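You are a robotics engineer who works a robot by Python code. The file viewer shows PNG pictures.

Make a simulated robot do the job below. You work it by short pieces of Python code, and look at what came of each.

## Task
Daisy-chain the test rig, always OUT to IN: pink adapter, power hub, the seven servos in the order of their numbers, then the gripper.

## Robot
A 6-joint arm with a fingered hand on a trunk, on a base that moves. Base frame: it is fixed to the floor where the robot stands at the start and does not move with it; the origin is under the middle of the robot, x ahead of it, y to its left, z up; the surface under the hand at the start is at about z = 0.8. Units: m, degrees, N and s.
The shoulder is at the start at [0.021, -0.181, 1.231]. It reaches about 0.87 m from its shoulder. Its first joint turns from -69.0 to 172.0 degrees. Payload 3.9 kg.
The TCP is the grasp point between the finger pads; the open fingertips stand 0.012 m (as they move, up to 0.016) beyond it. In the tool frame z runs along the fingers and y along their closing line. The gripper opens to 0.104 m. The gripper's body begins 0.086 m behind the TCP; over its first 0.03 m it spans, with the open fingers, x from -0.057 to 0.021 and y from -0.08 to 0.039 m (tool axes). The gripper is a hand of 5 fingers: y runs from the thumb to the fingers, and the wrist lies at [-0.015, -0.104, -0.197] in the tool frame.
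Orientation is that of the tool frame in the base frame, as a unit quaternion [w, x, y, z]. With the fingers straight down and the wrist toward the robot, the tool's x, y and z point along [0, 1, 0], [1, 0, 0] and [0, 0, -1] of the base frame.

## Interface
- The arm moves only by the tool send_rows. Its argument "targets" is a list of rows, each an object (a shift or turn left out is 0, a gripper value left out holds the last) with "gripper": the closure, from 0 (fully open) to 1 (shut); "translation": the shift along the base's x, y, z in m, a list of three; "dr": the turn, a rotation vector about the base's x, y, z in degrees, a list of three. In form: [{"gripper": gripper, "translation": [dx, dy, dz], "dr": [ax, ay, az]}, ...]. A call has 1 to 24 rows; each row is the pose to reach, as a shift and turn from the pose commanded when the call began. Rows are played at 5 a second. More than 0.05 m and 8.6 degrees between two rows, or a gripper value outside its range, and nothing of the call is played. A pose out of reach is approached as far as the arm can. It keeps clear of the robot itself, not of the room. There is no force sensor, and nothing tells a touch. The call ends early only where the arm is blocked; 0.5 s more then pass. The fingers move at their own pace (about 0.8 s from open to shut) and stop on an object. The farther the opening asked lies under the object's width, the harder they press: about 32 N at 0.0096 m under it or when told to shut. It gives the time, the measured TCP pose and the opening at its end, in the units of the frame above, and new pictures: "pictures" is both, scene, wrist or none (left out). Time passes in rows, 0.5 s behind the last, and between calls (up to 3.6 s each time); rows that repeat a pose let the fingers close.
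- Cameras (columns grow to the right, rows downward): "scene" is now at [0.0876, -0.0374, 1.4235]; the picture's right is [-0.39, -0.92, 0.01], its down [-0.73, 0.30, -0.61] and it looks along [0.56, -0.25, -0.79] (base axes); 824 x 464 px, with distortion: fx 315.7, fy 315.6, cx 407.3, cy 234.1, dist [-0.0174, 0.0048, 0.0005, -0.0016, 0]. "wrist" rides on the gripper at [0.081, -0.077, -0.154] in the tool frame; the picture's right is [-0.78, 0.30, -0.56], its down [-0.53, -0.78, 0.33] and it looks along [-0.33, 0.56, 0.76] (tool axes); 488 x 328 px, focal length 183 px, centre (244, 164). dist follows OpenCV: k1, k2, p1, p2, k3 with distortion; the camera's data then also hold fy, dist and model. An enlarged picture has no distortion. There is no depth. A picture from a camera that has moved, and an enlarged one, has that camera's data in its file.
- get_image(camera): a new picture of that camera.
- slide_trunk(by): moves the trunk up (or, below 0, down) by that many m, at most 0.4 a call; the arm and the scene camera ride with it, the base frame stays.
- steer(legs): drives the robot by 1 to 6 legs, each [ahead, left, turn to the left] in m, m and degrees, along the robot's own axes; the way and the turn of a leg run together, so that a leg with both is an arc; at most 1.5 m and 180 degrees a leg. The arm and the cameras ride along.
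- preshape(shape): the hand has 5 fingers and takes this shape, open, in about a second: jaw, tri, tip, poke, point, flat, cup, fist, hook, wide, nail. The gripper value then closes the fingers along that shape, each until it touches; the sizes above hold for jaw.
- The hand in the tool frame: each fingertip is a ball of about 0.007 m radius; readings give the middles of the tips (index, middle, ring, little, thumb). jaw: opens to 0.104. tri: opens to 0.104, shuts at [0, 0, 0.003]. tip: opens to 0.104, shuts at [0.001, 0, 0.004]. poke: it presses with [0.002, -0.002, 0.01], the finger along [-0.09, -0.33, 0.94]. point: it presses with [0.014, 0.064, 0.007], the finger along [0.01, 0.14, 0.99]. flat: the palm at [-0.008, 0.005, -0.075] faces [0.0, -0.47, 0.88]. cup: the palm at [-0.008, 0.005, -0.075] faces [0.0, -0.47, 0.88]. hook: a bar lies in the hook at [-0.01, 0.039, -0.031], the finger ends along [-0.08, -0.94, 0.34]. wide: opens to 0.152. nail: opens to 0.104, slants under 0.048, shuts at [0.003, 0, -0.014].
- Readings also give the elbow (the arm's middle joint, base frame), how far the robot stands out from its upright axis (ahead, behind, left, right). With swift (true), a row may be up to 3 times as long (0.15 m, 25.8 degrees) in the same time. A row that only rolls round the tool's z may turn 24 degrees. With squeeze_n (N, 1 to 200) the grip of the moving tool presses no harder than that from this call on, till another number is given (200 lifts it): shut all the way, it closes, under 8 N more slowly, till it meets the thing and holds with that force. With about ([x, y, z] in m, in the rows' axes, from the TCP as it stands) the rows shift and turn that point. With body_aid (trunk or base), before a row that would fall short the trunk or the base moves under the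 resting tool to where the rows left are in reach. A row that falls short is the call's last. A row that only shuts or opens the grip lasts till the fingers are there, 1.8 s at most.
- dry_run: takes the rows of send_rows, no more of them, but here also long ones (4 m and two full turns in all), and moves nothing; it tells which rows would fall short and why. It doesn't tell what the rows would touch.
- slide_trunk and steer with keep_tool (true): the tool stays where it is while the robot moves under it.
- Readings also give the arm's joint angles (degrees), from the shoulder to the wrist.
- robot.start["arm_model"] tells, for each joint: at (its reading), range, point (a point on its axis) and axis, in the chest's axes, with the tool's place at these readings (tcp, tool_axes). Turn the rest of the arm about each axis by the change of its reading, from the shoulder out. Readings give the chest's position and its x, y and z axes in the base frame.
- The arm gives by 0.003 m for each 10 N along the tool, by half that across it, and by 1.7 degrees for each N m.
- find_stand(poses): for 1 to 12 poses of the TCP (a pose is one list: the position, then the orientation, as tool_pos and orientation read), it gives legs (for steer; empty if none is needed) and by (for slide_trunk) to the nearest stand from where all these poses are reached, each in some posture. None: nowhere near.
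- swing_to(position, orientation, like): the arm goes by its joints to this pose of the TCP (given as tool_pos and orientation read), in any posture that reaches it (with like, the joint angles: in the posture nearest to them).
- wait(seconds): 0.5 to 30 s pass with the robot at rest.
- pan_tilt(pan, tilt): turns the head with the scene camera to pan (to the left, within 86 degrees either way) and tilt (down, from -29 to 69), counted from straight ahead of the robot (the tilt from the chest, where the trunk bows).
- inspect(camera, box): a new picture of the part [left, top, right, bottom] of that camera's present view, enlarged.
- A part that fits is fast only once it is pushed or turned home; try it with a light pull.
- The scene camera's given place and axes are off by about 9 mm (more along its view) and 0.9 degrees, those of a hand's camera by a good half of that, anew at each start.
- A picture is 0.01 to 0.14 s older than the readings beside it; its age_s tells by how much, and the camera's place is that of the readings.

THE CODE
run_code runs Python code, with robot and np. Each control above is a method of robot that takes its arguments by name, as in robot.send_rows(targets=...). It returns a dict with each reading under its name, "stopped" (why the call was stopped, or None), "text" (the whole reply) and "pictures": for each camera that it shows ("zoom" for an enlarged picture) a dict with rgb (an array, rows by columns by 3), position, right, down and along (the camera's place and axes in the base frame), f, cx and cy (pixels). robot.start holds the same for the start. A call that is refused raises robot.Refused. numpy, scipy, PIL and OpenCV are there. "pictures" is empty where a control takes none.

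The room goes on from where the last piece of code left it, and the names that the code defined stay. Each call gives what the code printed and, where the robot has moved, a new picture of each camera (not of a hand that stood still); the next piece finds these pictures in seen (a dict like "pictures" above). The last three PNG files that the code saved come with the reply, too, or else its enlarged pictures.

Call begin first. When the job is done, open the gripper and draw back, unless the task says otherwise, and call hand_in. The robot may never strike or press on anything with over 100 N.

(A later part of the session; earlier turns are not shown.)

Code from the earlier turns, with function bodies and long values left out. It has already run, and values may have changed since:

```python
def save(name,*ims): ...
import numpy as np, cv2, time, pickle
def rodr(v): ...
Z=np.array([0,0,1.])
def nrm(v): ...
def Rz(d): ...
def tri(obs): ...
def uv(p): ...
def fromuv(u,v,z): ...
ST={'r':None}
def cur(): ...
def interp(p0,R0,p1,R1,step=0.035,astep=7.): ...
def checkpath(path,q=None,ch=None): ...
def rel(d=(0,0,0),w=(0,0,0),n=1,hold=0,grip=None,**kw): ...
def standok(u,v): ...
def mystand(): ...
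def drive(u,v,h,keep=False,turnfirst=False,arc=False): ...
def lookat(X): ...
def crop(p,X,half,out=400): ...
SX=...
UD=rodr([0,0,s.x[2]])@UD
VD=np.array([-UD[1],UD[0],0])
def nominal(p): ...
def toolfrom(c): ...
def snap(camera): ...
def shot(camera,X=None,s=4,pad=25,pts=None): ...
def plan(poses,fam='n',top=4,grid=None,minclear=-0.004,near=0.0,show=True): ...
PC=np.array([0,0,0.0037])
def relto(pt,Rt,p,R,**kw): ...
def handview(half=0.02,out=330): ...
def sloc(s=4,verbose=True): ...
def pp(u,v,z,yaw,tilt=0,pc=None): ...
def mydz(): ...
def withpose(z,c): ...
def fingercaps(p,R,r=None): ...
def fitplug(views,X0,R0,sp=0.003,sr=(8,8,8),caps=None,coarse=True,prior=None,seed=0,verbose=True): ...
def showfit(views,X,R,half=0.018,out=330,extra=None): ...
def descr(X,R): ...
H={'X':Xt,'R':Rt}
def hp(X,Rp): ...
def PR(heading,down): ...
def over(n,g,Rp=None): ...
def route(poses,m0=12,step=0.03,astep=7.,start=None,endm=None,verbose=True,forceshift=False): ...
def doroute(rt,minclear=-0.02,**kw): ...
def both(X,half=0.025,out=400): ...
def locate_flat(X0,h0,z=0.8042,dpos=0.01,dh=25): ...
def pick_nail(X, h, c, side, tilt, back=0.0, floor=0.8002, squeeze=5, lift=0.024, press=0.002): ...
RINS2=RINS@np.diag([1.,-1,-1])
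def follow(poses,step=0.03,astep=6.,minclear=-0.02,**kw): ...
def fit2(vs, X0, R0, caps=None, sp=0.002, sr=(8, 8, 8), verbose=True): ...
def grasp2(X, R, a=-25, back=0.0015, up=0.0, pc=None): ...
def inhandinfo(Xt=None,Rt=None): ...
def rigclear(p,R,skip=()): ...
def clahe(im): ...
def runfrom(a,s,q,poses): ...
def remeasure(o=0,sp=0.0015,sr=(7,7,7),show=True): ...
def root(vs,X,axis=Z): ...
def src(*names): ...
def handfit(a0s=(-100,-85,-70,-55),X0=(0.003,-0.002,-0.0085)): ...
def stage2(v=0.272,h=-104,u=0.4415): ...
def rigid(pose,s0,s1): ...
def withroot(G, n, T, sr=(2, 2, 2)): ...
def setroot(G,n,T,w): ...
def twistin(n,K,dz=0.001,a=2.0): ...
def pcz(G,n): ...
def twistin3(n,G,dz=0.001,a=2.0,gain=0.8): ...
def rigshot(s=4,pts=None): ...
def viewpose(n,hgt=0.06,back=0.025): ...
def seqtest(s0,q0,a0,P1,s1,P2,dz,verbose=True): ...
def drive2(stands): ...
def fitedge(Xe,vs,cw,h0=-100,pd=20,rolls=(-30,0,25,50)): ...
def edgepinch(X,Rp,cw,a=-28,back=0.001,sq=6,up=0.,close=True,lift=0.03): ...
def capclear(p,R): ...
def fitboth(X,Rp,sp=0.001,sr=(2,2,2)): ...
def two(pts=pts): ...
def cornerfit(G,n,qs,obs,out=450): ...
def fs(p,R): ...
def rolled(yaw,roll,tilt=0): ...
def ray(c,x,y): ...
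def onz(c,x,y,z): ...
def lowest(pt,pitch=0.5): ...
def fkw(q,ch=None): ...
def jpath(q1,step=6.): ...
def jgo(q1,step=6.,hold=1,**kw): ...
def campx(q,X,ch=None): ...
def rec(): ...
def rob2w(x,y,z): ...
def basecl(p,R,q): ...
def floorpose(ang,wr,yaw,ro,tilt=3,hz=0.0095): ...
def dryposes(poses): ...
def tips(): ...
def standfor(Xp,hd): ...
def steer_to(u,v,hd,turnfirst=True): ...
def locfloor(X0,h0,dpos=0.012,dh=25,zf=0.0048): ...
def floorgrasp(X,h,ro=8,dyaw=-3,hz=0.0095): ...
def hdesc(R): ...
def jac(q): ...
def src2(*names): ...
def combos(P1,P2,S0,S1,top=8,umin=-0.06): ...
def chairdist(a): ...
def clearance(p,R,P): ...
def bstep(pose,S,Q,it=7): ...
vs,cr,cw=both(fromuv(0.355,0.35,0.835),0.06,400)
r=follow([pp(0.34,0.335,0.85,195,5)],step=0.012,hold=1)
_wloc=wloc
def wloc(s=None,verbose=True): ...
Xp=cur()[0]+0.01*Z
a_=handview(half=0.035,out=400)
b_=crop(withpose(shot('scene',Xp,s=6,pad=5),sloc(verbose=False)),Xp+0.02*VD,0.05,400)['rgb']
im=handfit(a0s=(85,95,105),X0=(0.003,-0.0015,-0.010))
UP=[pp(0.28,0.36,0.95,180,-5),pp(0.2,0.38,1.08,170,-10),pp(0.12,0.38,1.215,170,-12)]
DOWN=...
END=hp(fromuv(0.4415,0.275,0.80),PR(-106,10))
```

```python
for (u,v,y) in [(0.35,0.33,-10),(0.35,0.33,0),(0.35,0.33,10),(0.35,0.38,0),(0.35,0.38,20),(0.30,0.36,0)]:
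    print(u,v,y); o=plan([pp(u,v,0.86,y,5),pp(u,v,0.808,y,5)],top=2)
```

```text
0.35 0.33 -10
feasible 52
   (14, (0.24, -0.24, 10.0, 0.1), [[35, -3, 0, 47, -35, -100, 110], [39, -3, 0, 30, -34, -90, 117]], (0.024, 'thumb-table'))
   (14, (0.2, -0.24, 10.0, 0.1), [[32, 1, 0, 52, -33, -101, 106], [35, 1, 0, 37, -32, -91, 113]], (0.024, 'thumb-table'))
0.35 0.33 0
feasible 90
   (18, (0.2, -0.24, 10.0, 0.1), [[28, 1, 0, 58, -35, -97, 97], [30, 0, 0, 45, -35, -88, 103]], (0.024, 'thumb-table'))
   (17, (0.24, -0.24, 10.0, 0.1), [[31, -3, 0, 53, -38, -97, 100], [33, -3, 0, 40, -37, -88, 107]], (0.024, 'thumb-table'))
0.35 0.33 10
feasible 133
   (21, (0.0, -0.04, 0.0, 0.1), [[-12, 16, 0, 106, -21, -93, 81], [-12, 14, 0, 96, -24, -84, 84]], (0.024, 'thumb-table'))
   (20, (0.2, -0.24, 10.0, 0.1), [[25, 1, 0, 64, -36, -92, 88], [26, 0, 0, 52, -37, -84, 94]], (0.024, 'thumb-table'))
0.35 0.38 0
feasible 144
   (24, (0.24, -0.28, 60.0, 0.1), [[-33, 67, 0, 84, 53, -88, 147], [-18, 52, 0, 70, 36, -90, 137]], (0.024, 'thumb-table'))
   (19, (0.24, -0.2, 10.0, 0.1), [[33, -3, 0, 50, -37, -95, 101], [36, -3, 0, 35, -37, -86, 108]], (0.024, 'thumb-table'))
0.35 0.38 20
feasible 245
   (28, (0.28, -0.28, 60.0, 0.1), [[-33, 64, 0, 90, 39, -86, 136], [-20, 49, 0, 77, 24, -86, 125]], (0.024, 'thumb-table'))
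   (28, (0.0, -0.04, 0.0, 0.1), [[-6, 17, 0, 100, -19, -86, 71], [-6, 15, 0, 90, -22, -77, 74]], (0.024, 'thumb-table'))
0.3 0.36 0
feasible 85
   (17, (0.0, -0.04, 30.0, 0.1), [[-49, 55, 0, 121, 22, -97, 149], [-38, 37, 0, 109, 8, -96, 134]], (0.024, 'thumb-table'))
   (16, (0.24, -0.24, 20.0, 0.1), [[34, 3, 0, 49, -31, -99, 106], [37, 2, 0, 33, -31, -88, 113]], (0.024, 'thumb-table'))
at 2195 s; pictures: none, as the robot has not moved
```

```python
r=follow([pp(0.355,0.325,0.825,188,8)],step=0.012,hold=1); c=wloc(verbose=False); p,R=toolfrom(c); print(c['loc'] and c['loc']['n'],uv(p-cur()[0])*1000)
relto(*pp(0.355,0.325,0.8085,188,8),p,R,step=0.006,hold=1); rel(grip=0.76,hold=3); r=rel(0.05*Z,n=4,hold=1,grip=0.78)
X,h,im,c=locate_flat(fromuv(0.353,0.325,0.8042),180); save('a.png',im)
a=uv(X)
rt=route([pp(a[0]-0.02,a[1],0.92,150,0),pp(a[0]-0.02,a[1],0.92,70,5),pp(a[0],a[1],0.865,h-180,5)],tail=[pp(a[0],a[1],0.808,h-180,5)],m0=12,endm=15)
```

```text
None [ 0.0864  1.0268 -1.131 ]
plug [352.1 323.8 804.2] heading 186.1 {'n': 80, 'vis': 105, 'inl': 67, 'med': 0.27}
route [('move', 0, 27, 13), ('shift', (0.24, -0.28, 20.0, 0.1)), ('move', 27, 28, 27)] end q [29, 7, 0, 46, -29, -88, 103] (0.024, 'thumb-table')
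at 2200 s; pictures: scene, wrist, a.png
```

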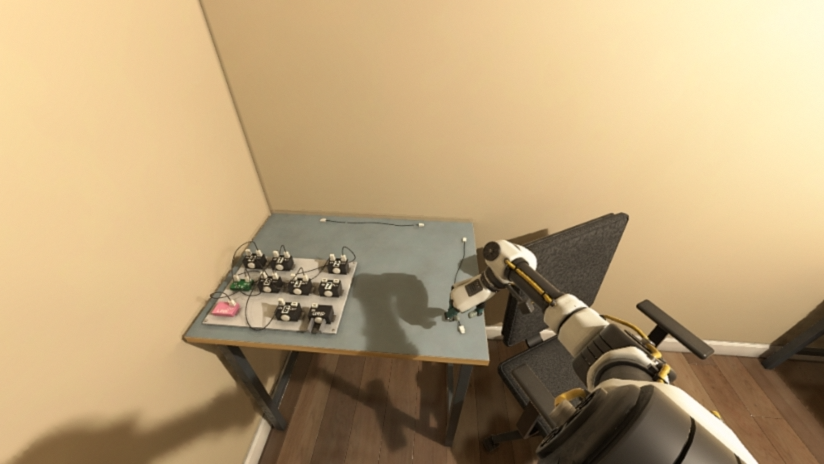

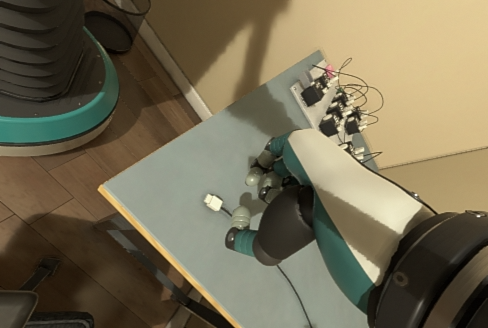

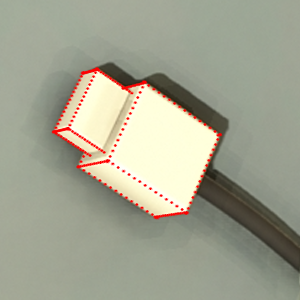

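```python
r=doroute(rt,hold=2); print(mystand(),r['joint angles'])
X,h,im,c=locate_flat(X,h)
c1=nominal(snap('wrist')); v1=withpose(shot('wrist',X,s=6,pad=5),c1)
a=uv(X)
r=follow([pp(a[0],a[1],0.8079+0.018,h+180,5)],step=0.015,hold=2)
c2=nominal(snap('wrist')); v2=withpose(shot('wrist',X,s=6,pad=5),c2)
Xf,Rf,info=fitplug([v1,v2],X,Rz(h),sp=0.003,sr=(3,3,4),caps=None)
print(uv(Xf),descr(Xf,Rf),info)
save('a.png',showfit([v1,v2],Xf,Rf,0.02,330))
```

```text
stand (0.237, -0.285, 20.0) 0.109 tool moved mm [-0.9  2.3 -0.8] J [25.0, 8.2, 0.0, 63.3, -29.2, -95.4, 90.8]
(0.237, -0.285, 20.0) [26.9, 8.4, 0.0, 59.1, -28.5, -96.5, 97.1]
plug [355.6 325.6 804.2] heading 185.8 {'n': 80, 'vis': 97, 'inl': 65, 'med': 0.23}
fit {'n': 116, 'vis': 192, 'inl': 101, 'med': 0.21} shift [-0.56 -0.49  1.21] [-1.1  1.7  0.6] sd [0.19 0.15 0.39 0.33 0.32 0.19]
[0.355  0.326  0.8054] plug uv [355.  326.  805.4] heading -173.6 pitchdown 1.7 roll -1.1 {'n': 116, 'vis': 192, 'inl': 101, 'med': 0.21}
at 2210 s; pictures: scene, wrist, a.png
```

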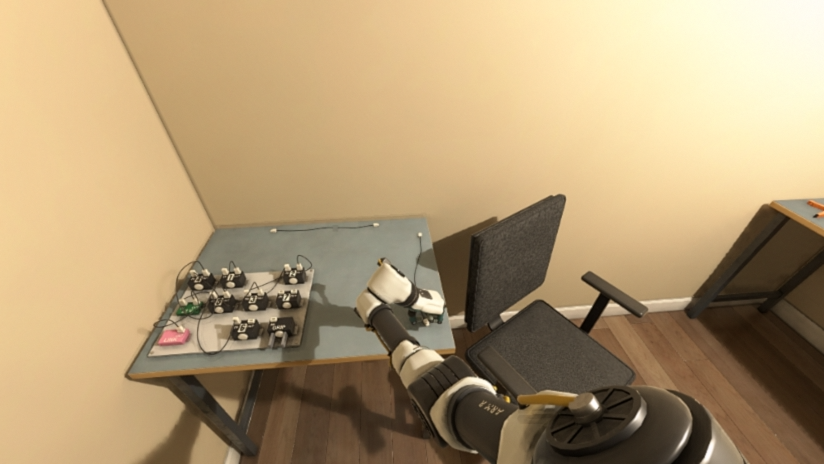

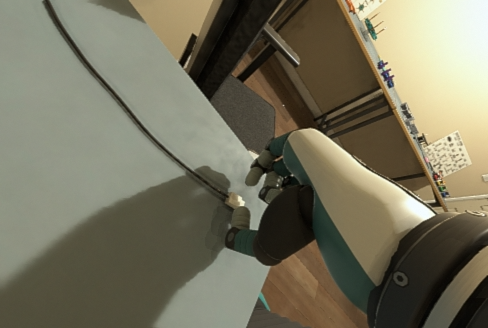

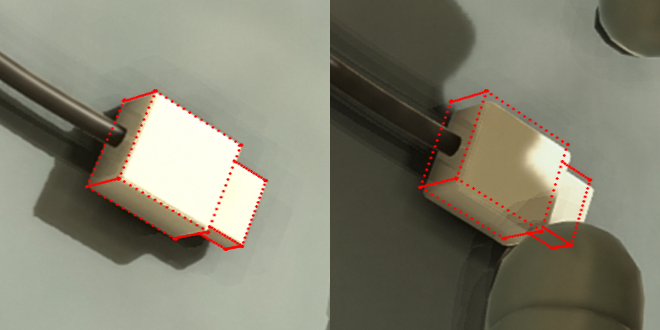

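```python
def twoview(v1,v2,X,h,zs=(-0.003,0,0.003,0.006)):
    d=nrm(X-v1['position']); out=[]
    for dz in zs:
        X0=X+d*dz/d[2]
        Xf,Rf,info=fitplug([v1,v2],X0,Rz(h),sp=0.0007,sr=(1,1,2),caps=None,verbose=False); out.append((info['inl']-30*info['med'],Xf,Rf,info))
        print(dz,descr(Xf,Rf),info)
    out.sort(key=lambda o:-o[0]); return out[0][1:3]
Xf,Rf=twoview(v1,v2,X,h); save('a.png',showfit([v1,v2],Xf,Rf,0.02,330))
```

```text
-0.003 plug uv [355.4 325.6 804.6] heading -173.0 pitchdown 2.6 roll -1.1 {'n': 108, 'vis': 192, 'inl': 93, 'med': 0.21}
0 plug uv [355.1 325.9 805.1] heading -173.6 pitchdown 1.5 roll -1.1 {'n': 115, 'vis': 193, 'inl': 99, 'med': 0.2}
0.003 plug uv [354.8 326.1 805.7] heading -173.5 pitchdown 1.8 roll -1.0 {'n': 117, 'vis': 192, 'inl': 103, 'med': 0.23}
0.006 plug uv [353.6 326.9 808.4] heading -173.9 pitchdown 0.8 roll -1.2 {'n': 114, 'vis': 193, 'inl': 71, 'med': 0.38}
at 2210 s; pictures: a.png
```

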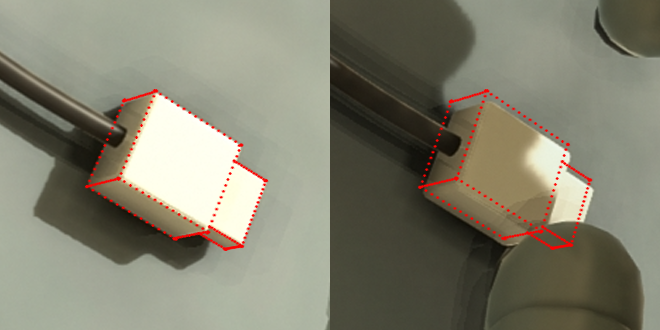

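```python
X2,h2,im,c=locate_flat(Xf,h,z=0.8054,dpos=0.004,dh=8)
Xs,Rs,info=fitplug([v2],X2,Rz(h2),sp=0.0005,sr=(1,1,2),caps=fingercaps(*toolfrom(c2)),verbose=False); print(descr(Xs,Rs),info)
im2=pick_nail(X2,h2,c,-1,5,floor=0.8012); save('a.png',np.concatenate([im,im2],1))
```

```text
plug [354.4 325.1 805.4] heading 185.7 {'n': 61, 'vis': 97, 'inl': 49, 'med': 0.24}
plug uv [354.4 325.2 805.5] heading -174.5 pitchdown -0.5 roll -0.1 {'n': 59, 'vis': 77, 'inl': 50, 'med': 0.27}
down: read-target [-0.1  0.7 -0.1]
width [0.0079] 0.006 [0.0041, 0.0088, -0.0131] [0.0021, -0.0143, -0.0133]
at 2215 s; pictures: scene, wrist, a.png
```

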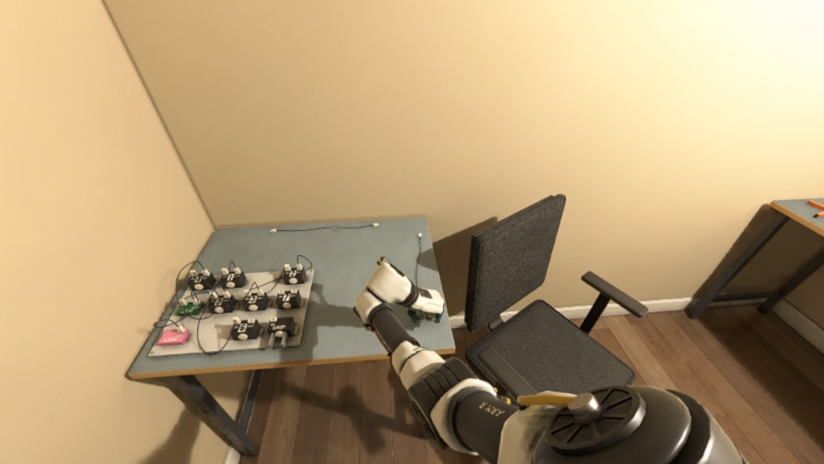

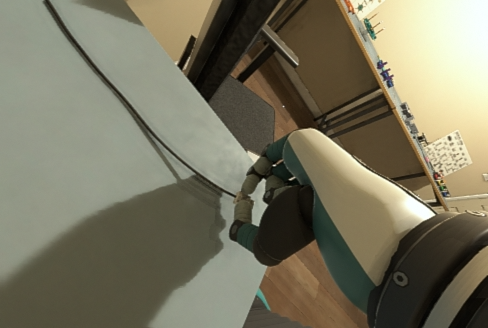

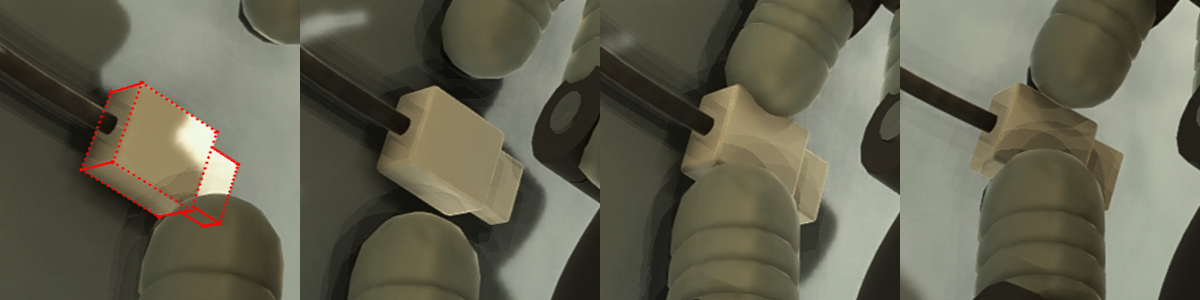

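```python
im=handfit(a0s=(-110,-100,-90,-80),X0=(0.003,-0.002,-0.008)); r=rel(hold=3); print(r['grip_width'],r['fingertips'][0],r['fingertips'][4]); save('a.png',np.concatenate([im,handview(out=400)],1))
```

```text
{'n': 46, 'vis': 60, 'inl': 40, 'med': 0.18} [0.61, 0.37, 0.35, 0.24]
in tool [ 1.9 -0.  -4.7] a -92.6 yaw 1.6 roll -0.4 | tips in plug frame [-1.5  8.9  8.4] [ -0.2 -14.2   8.7] w 0.006
0.0059 [0.0041, 0.0088, -0.0131] [0.0021, -0.0143, -0.0133]
at 2216 s; pictures: scene, wrist, a.png
```

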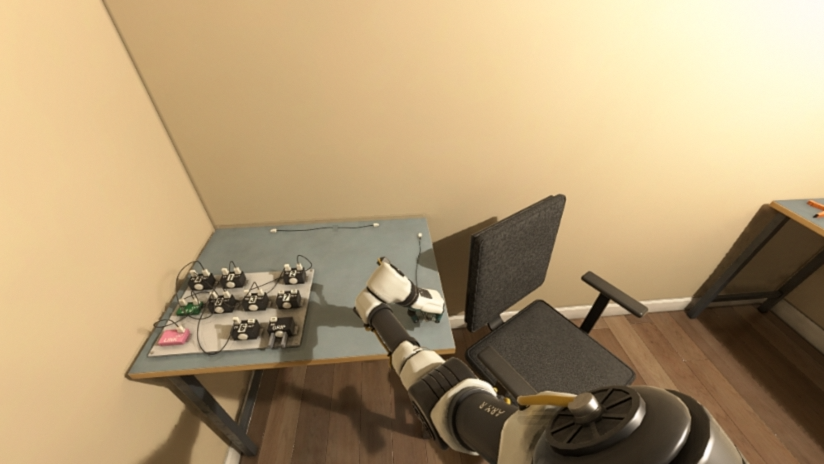

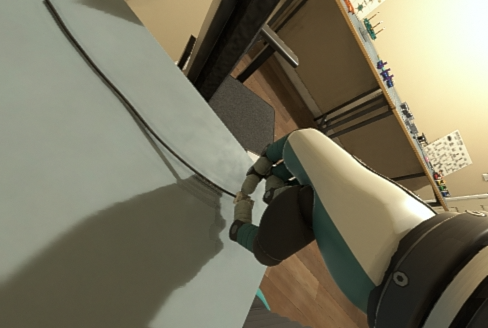

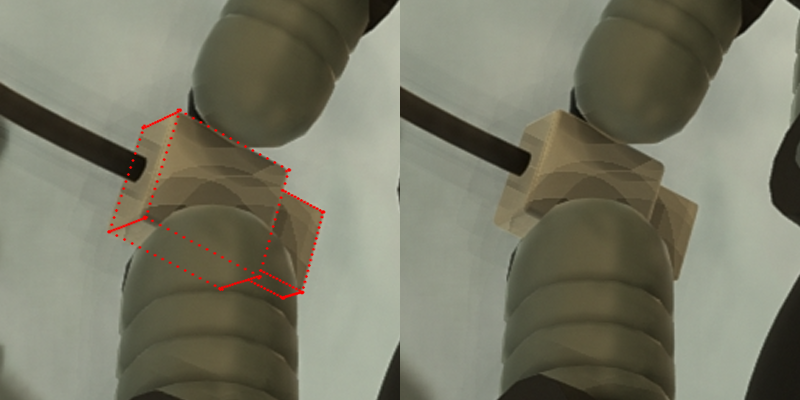

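```python
r=rel(-0.021*Z,n=4,hold=0); r=rel(grip=0.78,hold=3); r=rel(0.012*Z,n=2,hold=1)
X2,h2,im,c=locate_flat(X2,h2,z=0.8054,dpos=0.005,dh=10)
im2=pick_nail(X2,h2,c,-1,8,floor=0.8008,back=0.0008,lift=0.012); save('a.png',np.concatenate([im,im2],1))
r=rel(0.015*Z,n=4,hold=1); print(r['grip_width'])
im=handfit(a0s=(-100,-90,-80),X0=(0.003,-0.002,-0.009)); save('b.png',im)
```

```text
plug [353.7 324.9 805.4] heading 184.6 {'n': 55, 'vis': 97, 'inl': 40, 'med': 0.21}
down: read-target [ 1.9  1.5 -1.1]
width [0.0079] 0.0072 [0.0045, 0.008, -0.0127] [0.0035, -0.0137, -0.0151]
0.0072
{'n': 50, 'vis': 53, 'inl': 47, 'med': 0.19} [0.83, 0.73, 0.73]
in tool [ 0.3 -0.  -7.4] a -83.3 yaw -2.1 roll 1.3 | tips in plug frame [-5.   8.8  5.1] [ -3.6 -14.    7. ] w 0.0072
at 2226 s; pictures: scene, wrist, a.png, b.png
```

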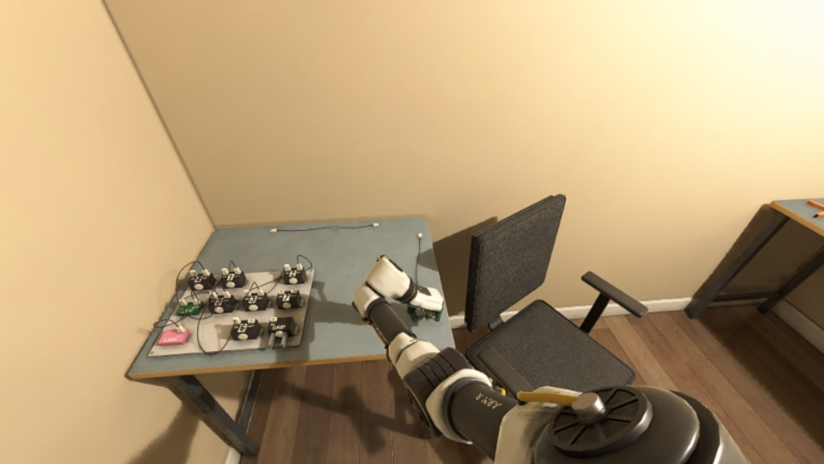

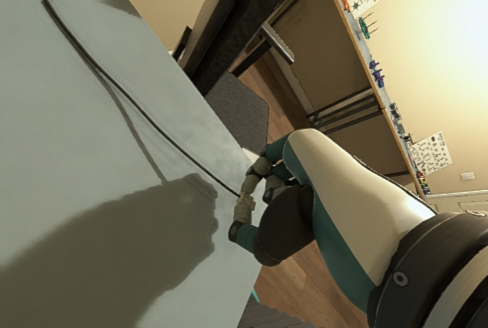

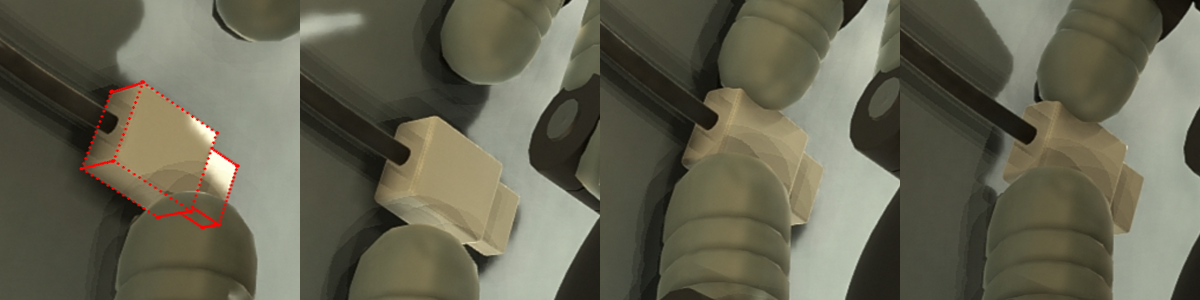

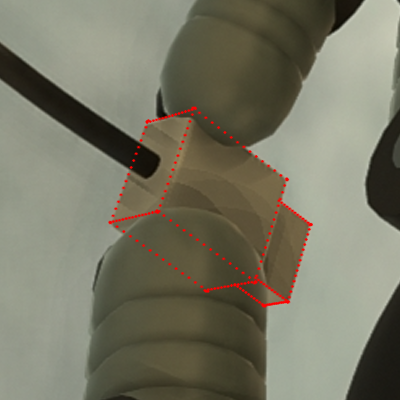

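```python
LIFT=[pp(0.31,0.33,0.89,25,18),pp(0.24,0.35,0.99,62,35),pp(0.17,0.41,1.11,100,47),pp(0.14,0.45,1.21,110,50)]
LAY=[pp(0.125,0.42,1.20,108,50),pp(0.135,0.415,1.16,105,50),pp(0.25,0.365,1.08,88,38),pp(0.33,0.335,1.01,82,28),pp(0.40,0.305,0.92,78,15)]
rt=route(LIFT+LAY,m0=10,endm=15)
if rt and len(rt['acts'])==1:
    ims=[]
    for pose in LIFT:
        r=follow([pose],step=0.02,astep=5); print(r['grip_width'],r['joint angles']); ims.append(handview(out=300))
        if r['grip_width']<0.004: break
    save('a.png',np.concatenate(ims,1))
```

```text
route [('move', 0, 38, 12)] end q [2, 24, 0, 99, -8, -77, 31] (0.063, 'thumb-table')
0.0072 [33.0, 4.1, 0.0, 53.5, -36.3, -96.9, 75.1]
0.0067 [38.3, -3.9, 0.0, 58.2, -52.1, -92.6, 34.4]
0.0067 [44.9, -7.9, 0.0, 65.3, -52.5, -76.4, -5.9]
0.0067 [58.5, -7.4, 0.0, 58.4, -47.5, -74.8, -17.8]
at 2234 s; pictures: scene, wrist, a.png
```

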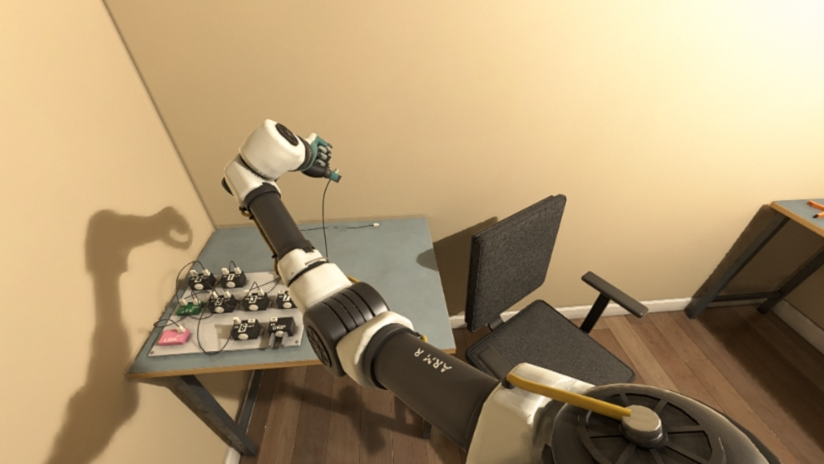

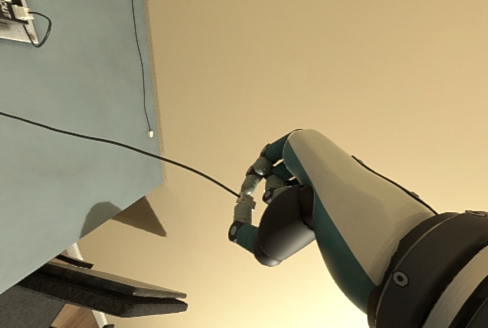

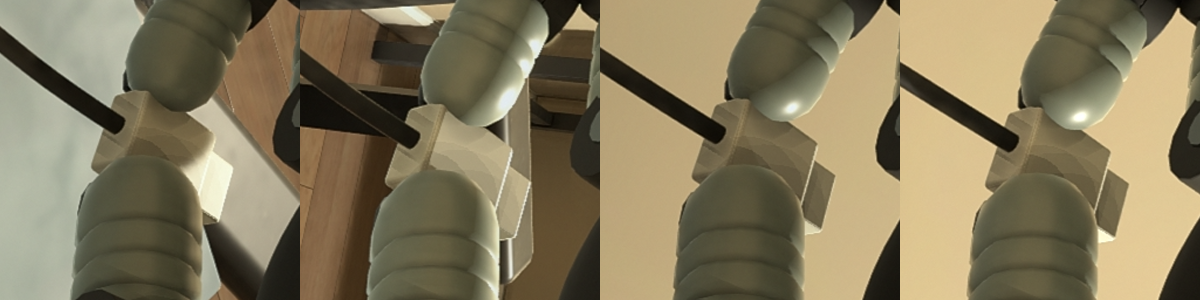

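```python
r=follow(LAY[:3],step=0.02,astep=5,hold=1); print(r['grip_width'],r['joint angles']); save('a.png',snap('wrist')['rgb'])
r=follow(LAY[3:4],step=0.02,astep=5,hold=1); print(r['grip_width'],r['joint angles'])
```

```text
0.0067 [34.8, -2.4, 0.0, 82.4, -45.8, -87.8, -0.8]
0.0067 [20.3, 9.3, 0.0, 95.2, -28.6, -89.4, 10.7]
at 2241 s; pictures: scene, wrist, a.png
```

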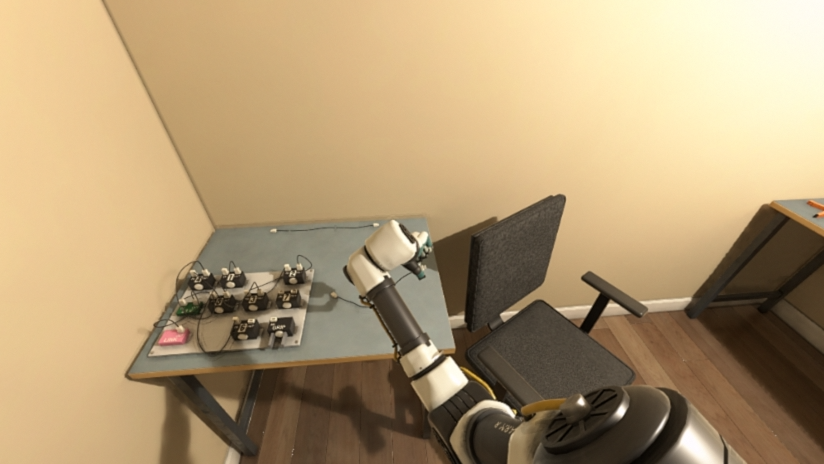

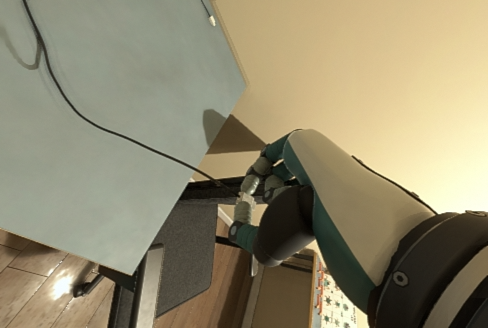

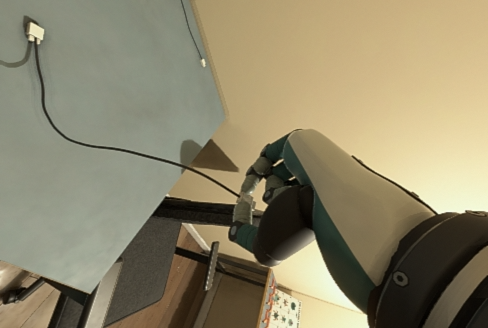

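```python
r=follow([pp(0.40,0.325,0.92,78,15)],step=0.02,astep=5,hold=1); print(r['grip_width'])
im=handfit(a0s=(-100,-90,-80),X0=(0.001,-0.001,-0.008)); save('a.png',im)
VS=0.325
pt,Rt=hp(fromuv(0.4415,VS,0.7975),PR(-108,18)); print(hdesc(Rt),rigclear(pt,Rt),checkpath(interp(*cur(),pt,Rt,0.02,5)))
```

```text
0.0067
{'n': 52, 'vis': 55, 'inl': 47, 'med': 0.26} [0.78, 0.53, 0.53]
in tool [  2.   -1.4 -10.2] a -83.6 yaw -1.2 roll 1.6 | tips in plug frame [-2.1  9.   2.3] [ -1.8 -12.4   4.3] w 0.0067
yaw 143 zdir [-0.14  0.15 -0.98] ydir z 0.03 xdir z 0.20 (0.0261, 'thumb-table') {'ok': True, 'n': 7, 'q': array([ -5.,  32.,   0.,  78.,  15., -37.,  45.]), 'margin': np.float64(44.2), 'clear': (0.024, 'thumb-table'), 'jump': np.float64(5.9)}
at 2244 s; pictures: scene, wrist, a.png
```

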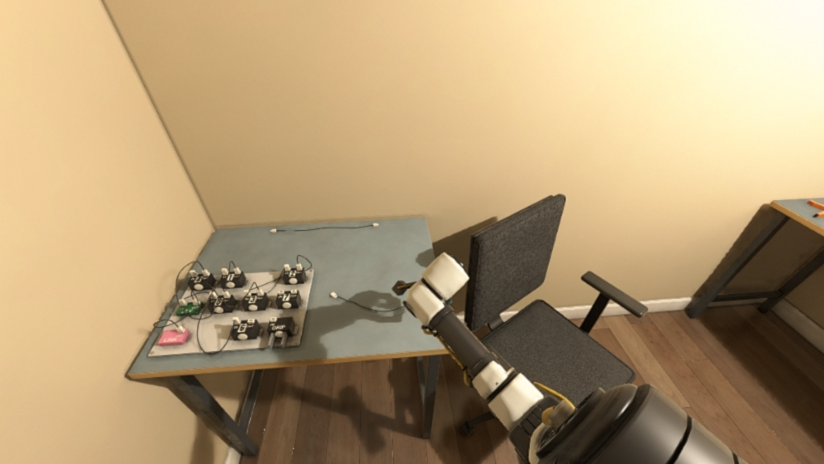

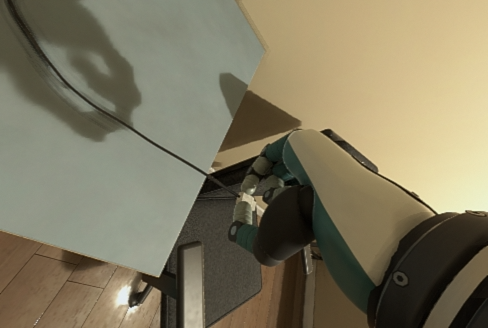

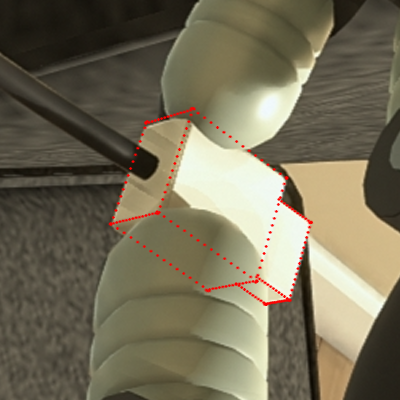

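```python
VS=0.315
pt,Rt=hp(fromuv(0.4415,VS,0.7975),PR(-108,18))
r=follow([pp(0.43,VS+0.005,0.87,74,6),(pt+0.025*Z,Rt)],step=0.02,astep=5,hold=1); print(r['grip_width'])
c=wloc(verbose=False); p,R=toolfrom(c); save('b.png',snap('wrist')['rgb'])
relto(pt,Rt,p,R,step=0.008,hold=2)
stage2(VS,-108)
r=follow([pp(0.435,VS+0.005,0.85,72,30,PC)],hold=2)
vs,cr,cw=both(fromuv(0.44,VS-0.003,0.793),0.035,400); save('a.png',np.concatenate([x['rgb'] for x in cr],1))
```

```text
0.0067
route [('move', 0, 7, 34)] end q [12, 13, 0, 59, -41, -64, 40] (0.015, 'thumb-table')
loc [None, (26, 0.07)]
at 2259 s; pictures: scene, wrist, b.png, a.png
```

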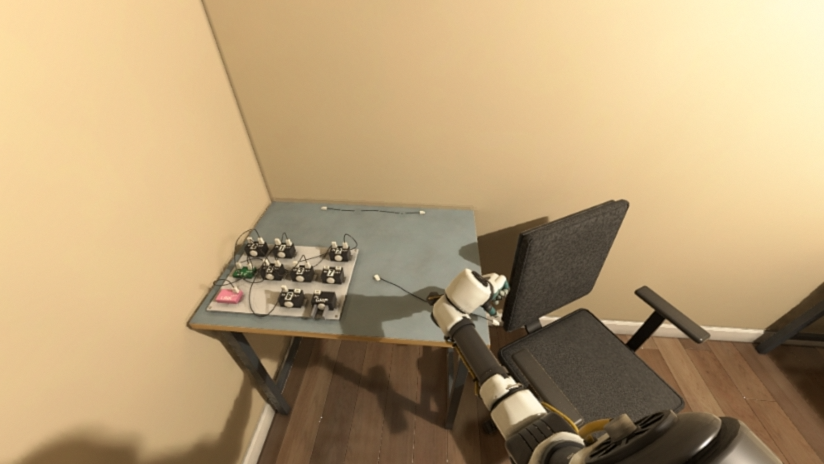

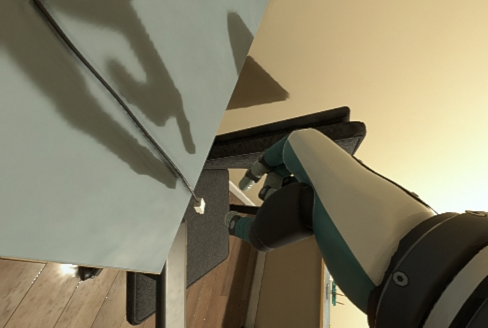

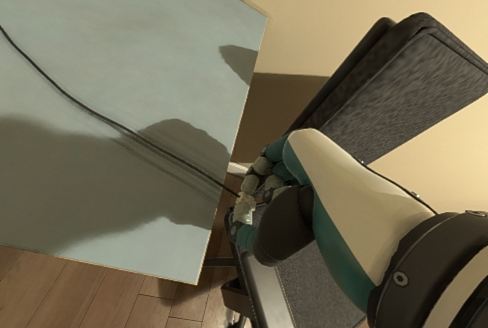

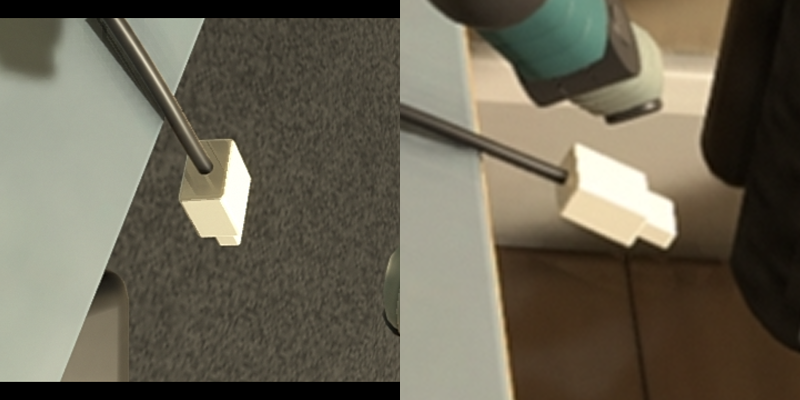

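```python
Xe,res_=tri([(cr[0],215,187),(cr[1],205,195)]); print(uv(Xe),res_)
caps=fingercaps(*toolfrom(cw)); outs=[]
for ro in (-15,0,15):
    outs.append(fit2(vs,Xe,PR(-112,15)@rodr([np.radians(ro),0,0]),caps,sp=0.003,sr=(12,10,10)))
save('a.png',outs[1][3])
X,Rp,off,_=outs[1]
for a_ in (-22,-28,-35,-45):
    pg,Rg=grasp2(X+off,Rp,a_,-0.0003); print(a_,hdesc(Rg),'cap',round(capclear(pg,Rg),4),rigclear(pg,Rg),checkpath(interp(*cur(),pg,Rg,0.02,5)))
```

```text
[0.4415 0.3143 0.7929] [0.0011 0.0011]
plug uv [438.9 314.1 796.5] heading -111.9 pitchdown 18.4 roll -15.1 off [ 0.6 -3.3 -0. ] {'n': 171, 'vis': 185, 'inl': 153, 'med': 0.17}
plug uv [438.9 314.1 796.5] heading -111.9 pitchdown 18.4 roll -15.1 off [ 0.6 -3.3 -0. ] {'n': 171, 'vis': 185, 'inl': 153, 'med': 0.17}
plug uv [440.9 313.8 795.3] heading -107.5 pitchdown 24.8 roll 35.1 off [-1.1 -1.8 -1. ] {'n': 124, 'vis': 194, 'inl': 83, 'med': 0.32}
-22 yaw 160 zdir [ 0.5  -0.59 -0.63] ydir z -0.26 xdir z -0.73 cap -0.0025 (0.0074, 'index-table') {'ok': True, 'n': 5, 'q': array([ 22.,  11.,   0.,  47., -41., -71.,  25.]), 'margin': np.float64(33.8), 'clear': (0.008, 'index-table'), 'jump': np.float64(7.9)}
-28 yaw 157 zdir [ 0.43 -0.56 -0.71] ydir z -0.26 xdir z -0.66 cap 0.0008 (0.0113, 'index-table') {'ok': True, 'n': 4, 'q': array([ 20.,  12.,   0.,  52., -34., -72.,  24.]), 'margin': np.float64(35.4), 'clear': (0.012, 'index-table'), 'jump': np.float64(7.7)}
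-35 yaw 154 zdir [ 0.34 -0.52 -0.78] ydir z -0.26 xdir z -0.57 cap 0.0045 (0.0154, 'index-table') {'ok': True, 'n': 4, 'q': array([ 18.,  15.,   0.,  58., -26., -72.,  24.]), 'margin': np.float64(37.6), 'clear': (0.016, 'index-table'), 'jump': np.float64(5.9)}
-45 yaw 150 zdir [ 0.21 -0.45 -0.87] ydir z -0.26 xdir z -0.42 cap 0.0094 (0.0202, 'index-table') {'ok': True, 'n': 4, 'q': array([ 15.,  18.,   0.,  65., -13., -73.,  25.]), 'margin': np.float64(40.0), 'clear': (0.02, 'index-table'), 'jump': np.float64(4.2)}
at 2259 s; pictures: a.png
```

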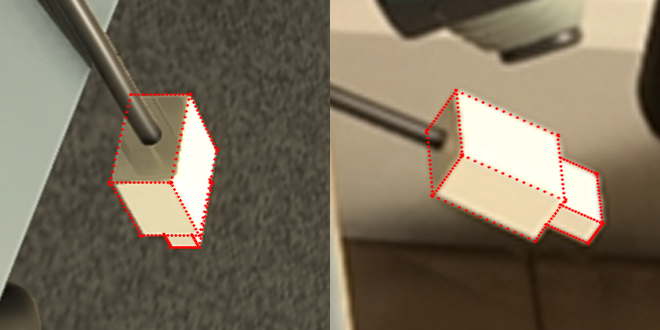

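```python
n='6O'; A_=-34
pg,Rg=grasp2(X,Rp,A_,-0.0015); H['X']=Rg.T@(X-pg); H['R']=Rg.T@Rp
P2=[over(n,0.045,RINS2),over(n,0.02,RINS2),over(n,0.0,RINS2)]; print(rigclear(*P2[-1]))
s0=np.array(list(mystand())+[mydz()]); qn=np.array(ST['r']['joint angles'],float)
res=[]
for (ue,ve) in [(0.38,0.26),(0.40,0.25),(0.40,0.28),(0.38,0.23),(0.36,0.24)]:
    P1=[(pg,Rg),(pg+0.04*Z,Rg),pp(0.42,0.30,0.88,80,25),pp(ue,ve,0.95,113,0)]
    m1,q1,a=runfrom(cur(),s0,qn,P1)
    for s1 in [(u,v,hh) for u in (0.12,0.16,0.2,0.24) for v in (-0.08,-0.11,-0.14,-0.17) for hh in (58,62,66,70) if standok(u,v)]:
        b=rigid(a,s0,s1); ub=uv(b[0])
        if not(-0.11<ub[0]<-0.03 and 0.30<ub[1]<0.36): continue
        m2,q2,_=runfrom(b,np.array(list(s1)+[s0[3]]),q1,P2)
        res.append((int(min(m1,m2)),(ue,ve),s1,np.round(ub,2).tolist(),int(m1),int(m2),np.round(q2).astype(int).tolist()))
res.sort(key=lambda x:-x[5]-x[0])
for x in res[:10]: print(x)
```

```text
(0.0305, 'palm-3O')
(33, (0.4, 0.28), (0.24, -0.17, 66), [-0.05, 0.34, 0.94], 33, 37, [22, 39, 0, 55, 84, -72, -33])
(33, (0.4, 0.28), (0.24, -0.17, 70), [-0.09, 0.32, 0.94], 33, 37, [15, 45, 0, 59, 92, -68, -32])
(33, (0.4, 0.28), (0.2, -0.17, 66), [-0.09, 0.34, 0.94], 33, 36, [12, 45, 0, 64, 92, -69, -31])
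(33, (0.4, 0.28), (0.24, -0.14, 70), [-0.09, 0.35, 0.94], 33, 36, [8, 45, 0, 70, 91, -64, -26])
(28, (0.38, 0.26), (0.2, -0.17, 62), [-0.06, 0.33, 0.94], 28, 33, [19, 39, 0, 61, 84, -74, -32])
(28, (0.38, 0.26), (0.24, -0.14, 70), [-0.09, 0.32, 0.94], 28, 33, [8, 45, 0, 70, 91, -64, -26])
(28, (0.38, 0.26), (0.24, -0.17, 66), [-0.05, 0.31, 0.94], 28, 33, [22, 39, 0, 55, 84, -72, -33])
(28, (0.38, 0.26), (0.16, -0.17, 58), [-0.06, 0.35, 0.94], 28, 32, [17, 39, 0, 65, 85, -76, -33])
(28, (0.38, 0.26), (0.16, -0.17, 62), [-0.1, 0.33, 0.94], 28, 32, [10, 44, 0, 68, 92, -71, -32])
(28, (0.38, 0.26), (0.2, -0.17, 66), [-0.09, 0.31, 0.94], 28, 32, [12, 45, 0, 64, 92, -69, -31])
at 2259 s; pictures: none, as the robot has not moved
```

```python
im=edgepinch(X,Rp,cw,A_,back=-0.0015,sq=5.5,close=False); 
sv_=shot('scene',X,s=6,pad=5)
save('a.png',np.concatenate([im,crop(withpose(sv_,sloc(verbose=False)),X,0.035,330)['rgb']],1)); inhandinfo()
```

```text
err [-0.6  0.9  0.8] [ 0.  -0.2  0.1] 55 76
err [ 0.7  0.4 -0.2] [ 0.1 -0.3  0.2] 52 76
in tool [ 1.  -0.4  1.8] a -34.2 yaw -0.3 roll 0.1 | tips in plug frame [ 1.5 19.8 -0.8] [  2.1 -19.9  -0.1] w 0.0267
at 2263 s; pictures: scene, wrist, a.png
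```

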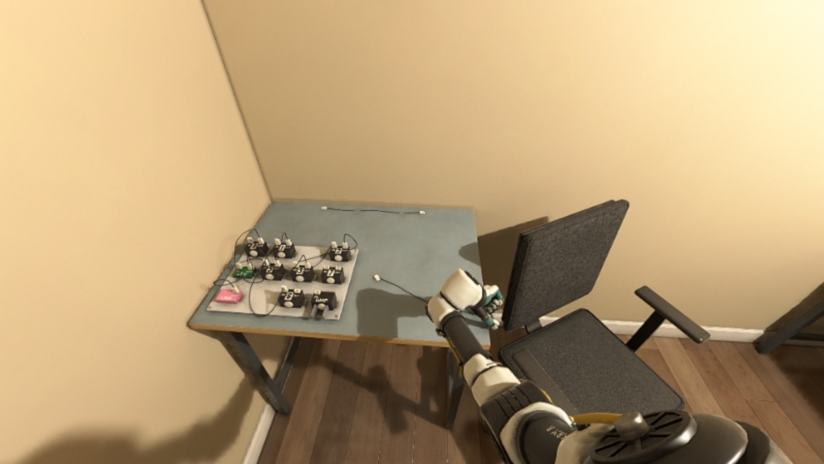

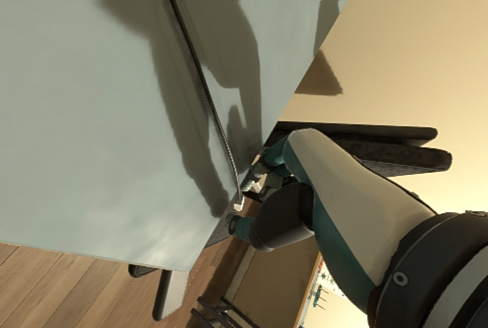

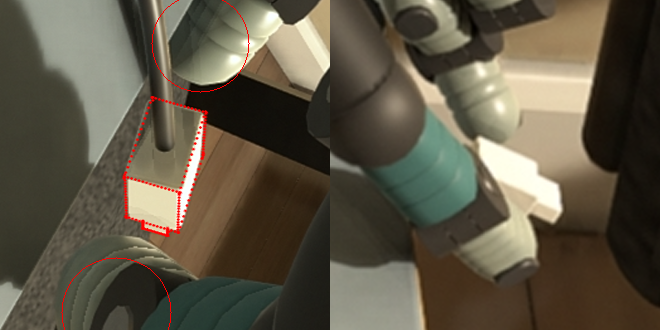

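```python
r=rel(grip=1.0,hold=4,squeeze_n=5.5); print(r['grip_width'],r['fingertips'][0],r['fingertips'][4])
r=rel(0.035*Z+0.003*UD,n=4,hold=0); print(r['grip_width']); i1=handview(out=330)
assert r['grip_width']>0.006
r=follow([pp(0.42,0.30,0.88,80,25),pp(0.395,0.275,0.95,113,0)],step=0.03,astep=7); print(r['grip_width']); i2=handview(out=330)
save('b.png',np.concatenate([i1,i2],1))
assert r['grip_width']>0.006
r=drive(0.21,-0.165,66,arc=True); print(r['grip_width'],mystand(),uv(cur()[0]))
r=follow([over(n,0.045,RINS2),over(n,0.022,RINS2)],step=0.025,astep=7); print(r['grip_width'],r['joint angles'])
lookat(SX[n]*0.6+0.4*fromuv(-0.18,0.42,0.84))
G=remeasure(); save('a.png',G['im']); print(descr(G['X'],G['Rp']),np.round(uv(G['tip']-SX[n])*1000,1))
```

```text
0.0124 [0.0013, 0.0109, 0.0026] [-0.0001, -0.0123, 0.0025]
0.0124
0.0108
0.0118 (0.21, -0.163, 66.4) [-0.0848  0.3396  0.9363]
0.0127 [7.8, 48.0, 0.0, 73.5, 93.6, -66.1, -24.5]
{'n': 54, 'vis': 71, 'inl': 40, 'med': 0.24}
in tool [-2.4  0.8  4.6] a -32.3 yaw -8.9 roll 6.3 | tips in plug frame [-5.2  9.6 -1. ] [ -1.7 -13.2  -2.1] w 0.0127
plug uv [-115.1  337.8  881.6] heading -112.0 pitchdown 81.4 roll -8.2 [ 1.7  2.1 18. ]
at 2274 s; pictures: scene, wrist, b.png, a.png
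```

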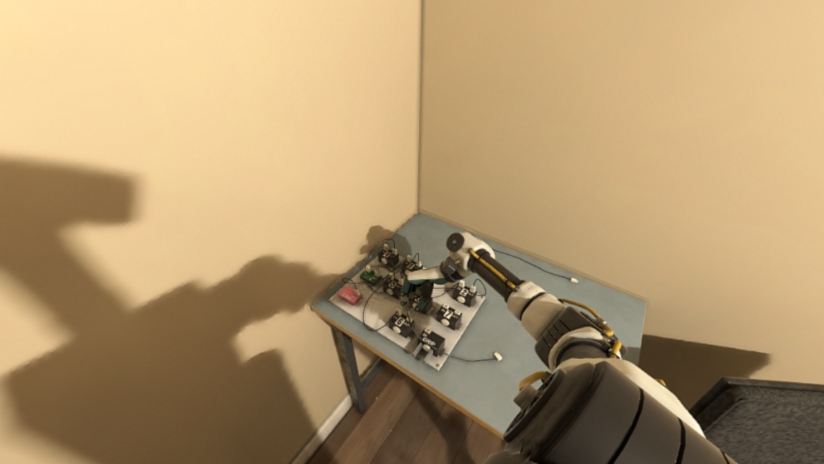

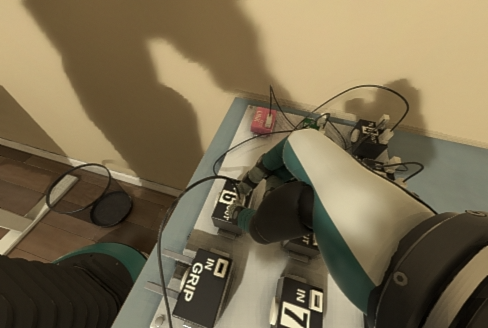

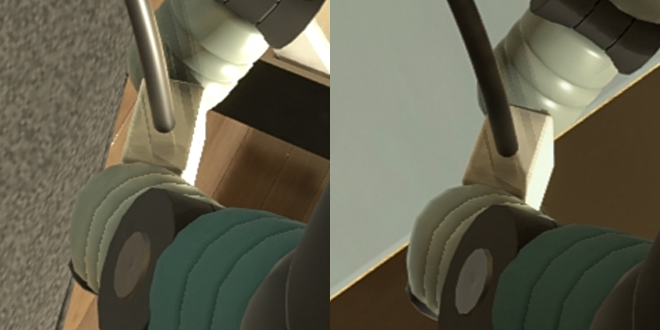

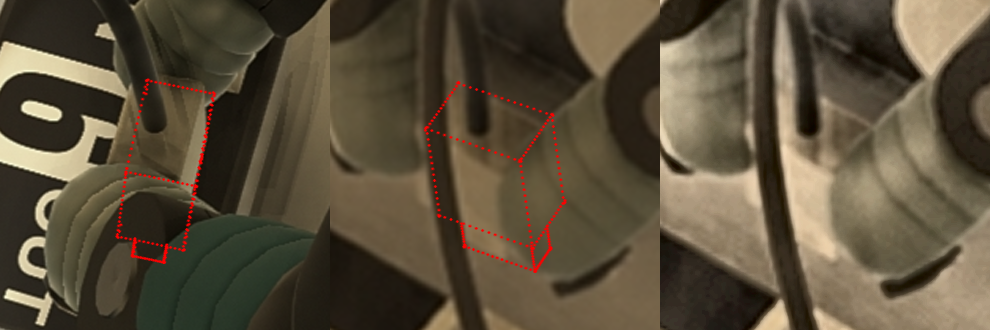

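```python
src2('root','withroot','setroot','cornerfit','setest')
T,res,sc,im=root(G['vs'],G['X']-G['Rp']@[0.007,0,0]-0.002*UD); print(np.round(uv(T-SX[n])*1000,1),res,sc); save('b.png',im)
qs=[crop(v,T-0.008*Z,0.016,600) for v in G['vs']]; save('a.png',np.concatenate([clahe(q['rgb']) for q in qs],1))
```

```text
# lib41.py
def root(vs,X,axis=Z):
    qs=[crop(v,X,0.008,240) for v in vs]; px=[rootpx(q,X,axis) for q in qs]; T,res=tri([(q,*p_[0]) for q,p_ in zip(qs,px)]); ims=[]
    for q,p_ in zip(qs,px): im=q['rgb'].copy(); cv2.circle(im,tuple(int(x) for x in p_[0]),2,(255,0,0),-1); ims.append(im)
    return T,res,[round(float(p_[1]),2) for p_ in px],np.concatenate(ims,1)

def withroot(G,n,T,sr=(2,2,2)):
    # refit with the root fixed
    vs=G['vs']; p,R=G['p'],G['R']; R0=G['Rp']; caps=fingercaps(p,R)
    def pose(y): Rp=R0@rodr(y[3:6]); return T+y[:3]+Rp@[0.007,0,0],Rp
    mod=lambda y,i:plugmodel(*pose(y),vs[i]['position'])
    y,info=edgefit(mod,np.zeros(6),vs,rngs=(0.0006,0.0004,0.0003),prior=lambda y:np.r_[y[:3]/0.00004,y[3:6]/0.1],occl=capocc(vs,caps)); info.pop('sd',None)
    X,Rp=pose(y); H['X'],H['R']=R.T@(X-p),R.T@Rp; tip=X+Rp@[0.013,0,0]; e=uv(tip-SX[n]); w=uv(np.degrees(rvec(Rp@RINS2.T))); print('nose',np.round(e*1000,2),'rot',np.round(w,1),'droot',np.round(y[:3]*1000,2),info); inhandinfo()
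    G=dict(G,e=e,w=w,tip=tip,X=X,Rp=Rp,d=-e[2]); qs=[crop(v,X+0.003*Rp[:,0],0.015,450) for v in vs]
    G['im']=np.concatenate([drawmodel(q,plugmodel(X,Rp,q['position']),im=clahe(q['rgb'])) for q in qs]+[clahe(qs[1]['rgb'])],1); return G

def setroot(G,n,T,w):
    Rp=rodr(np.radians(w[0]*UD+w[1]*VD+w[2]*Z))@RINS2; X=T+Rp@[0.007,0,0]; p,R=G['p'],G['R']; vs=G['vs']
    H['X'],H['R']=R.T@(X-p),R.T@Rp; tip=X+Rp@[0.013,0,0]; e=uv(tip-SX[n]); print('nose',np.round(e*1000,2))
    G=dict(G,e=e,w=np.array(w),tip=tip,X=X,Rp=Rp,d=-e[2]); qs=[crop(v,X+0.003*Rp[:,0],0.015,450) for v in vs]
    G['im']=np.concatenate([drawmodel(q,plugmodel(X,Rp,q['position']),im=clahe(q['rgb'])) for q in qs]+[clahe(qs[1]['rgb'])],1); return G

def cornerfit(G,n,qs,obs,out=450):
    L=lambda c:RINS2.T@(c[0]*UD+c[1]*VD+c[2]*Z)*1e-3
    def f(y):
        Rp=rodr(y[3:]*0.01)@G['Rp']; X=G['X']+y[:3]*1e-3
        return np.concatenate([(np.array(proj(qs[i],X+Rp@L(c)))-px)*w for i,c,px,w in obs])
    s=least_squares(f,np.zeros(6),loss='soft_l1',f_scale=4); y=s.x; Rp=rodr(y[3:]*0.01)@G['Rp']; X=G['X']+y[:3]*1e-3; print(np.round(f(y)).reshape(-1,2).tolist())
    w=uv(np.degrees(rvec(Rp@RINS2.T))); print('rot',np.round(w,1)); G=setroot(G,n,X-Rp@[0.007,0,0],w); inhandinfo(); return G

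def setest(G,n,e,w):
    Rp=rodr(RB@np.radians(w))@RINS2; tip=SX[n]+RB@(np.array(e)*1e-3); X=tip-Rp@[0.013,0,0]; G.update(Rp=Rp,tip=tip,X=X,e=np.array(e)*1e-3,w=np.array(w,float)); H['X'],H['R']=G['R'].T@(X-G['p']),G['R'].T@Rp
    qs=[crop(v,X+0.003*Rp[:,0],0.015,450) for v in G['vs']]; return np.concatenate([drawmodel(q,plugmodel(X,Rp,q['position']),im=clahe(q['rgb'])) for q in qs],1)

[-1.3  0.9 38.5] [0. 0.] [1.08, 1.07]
at 2274 s; pictures: b.png, a.png
```

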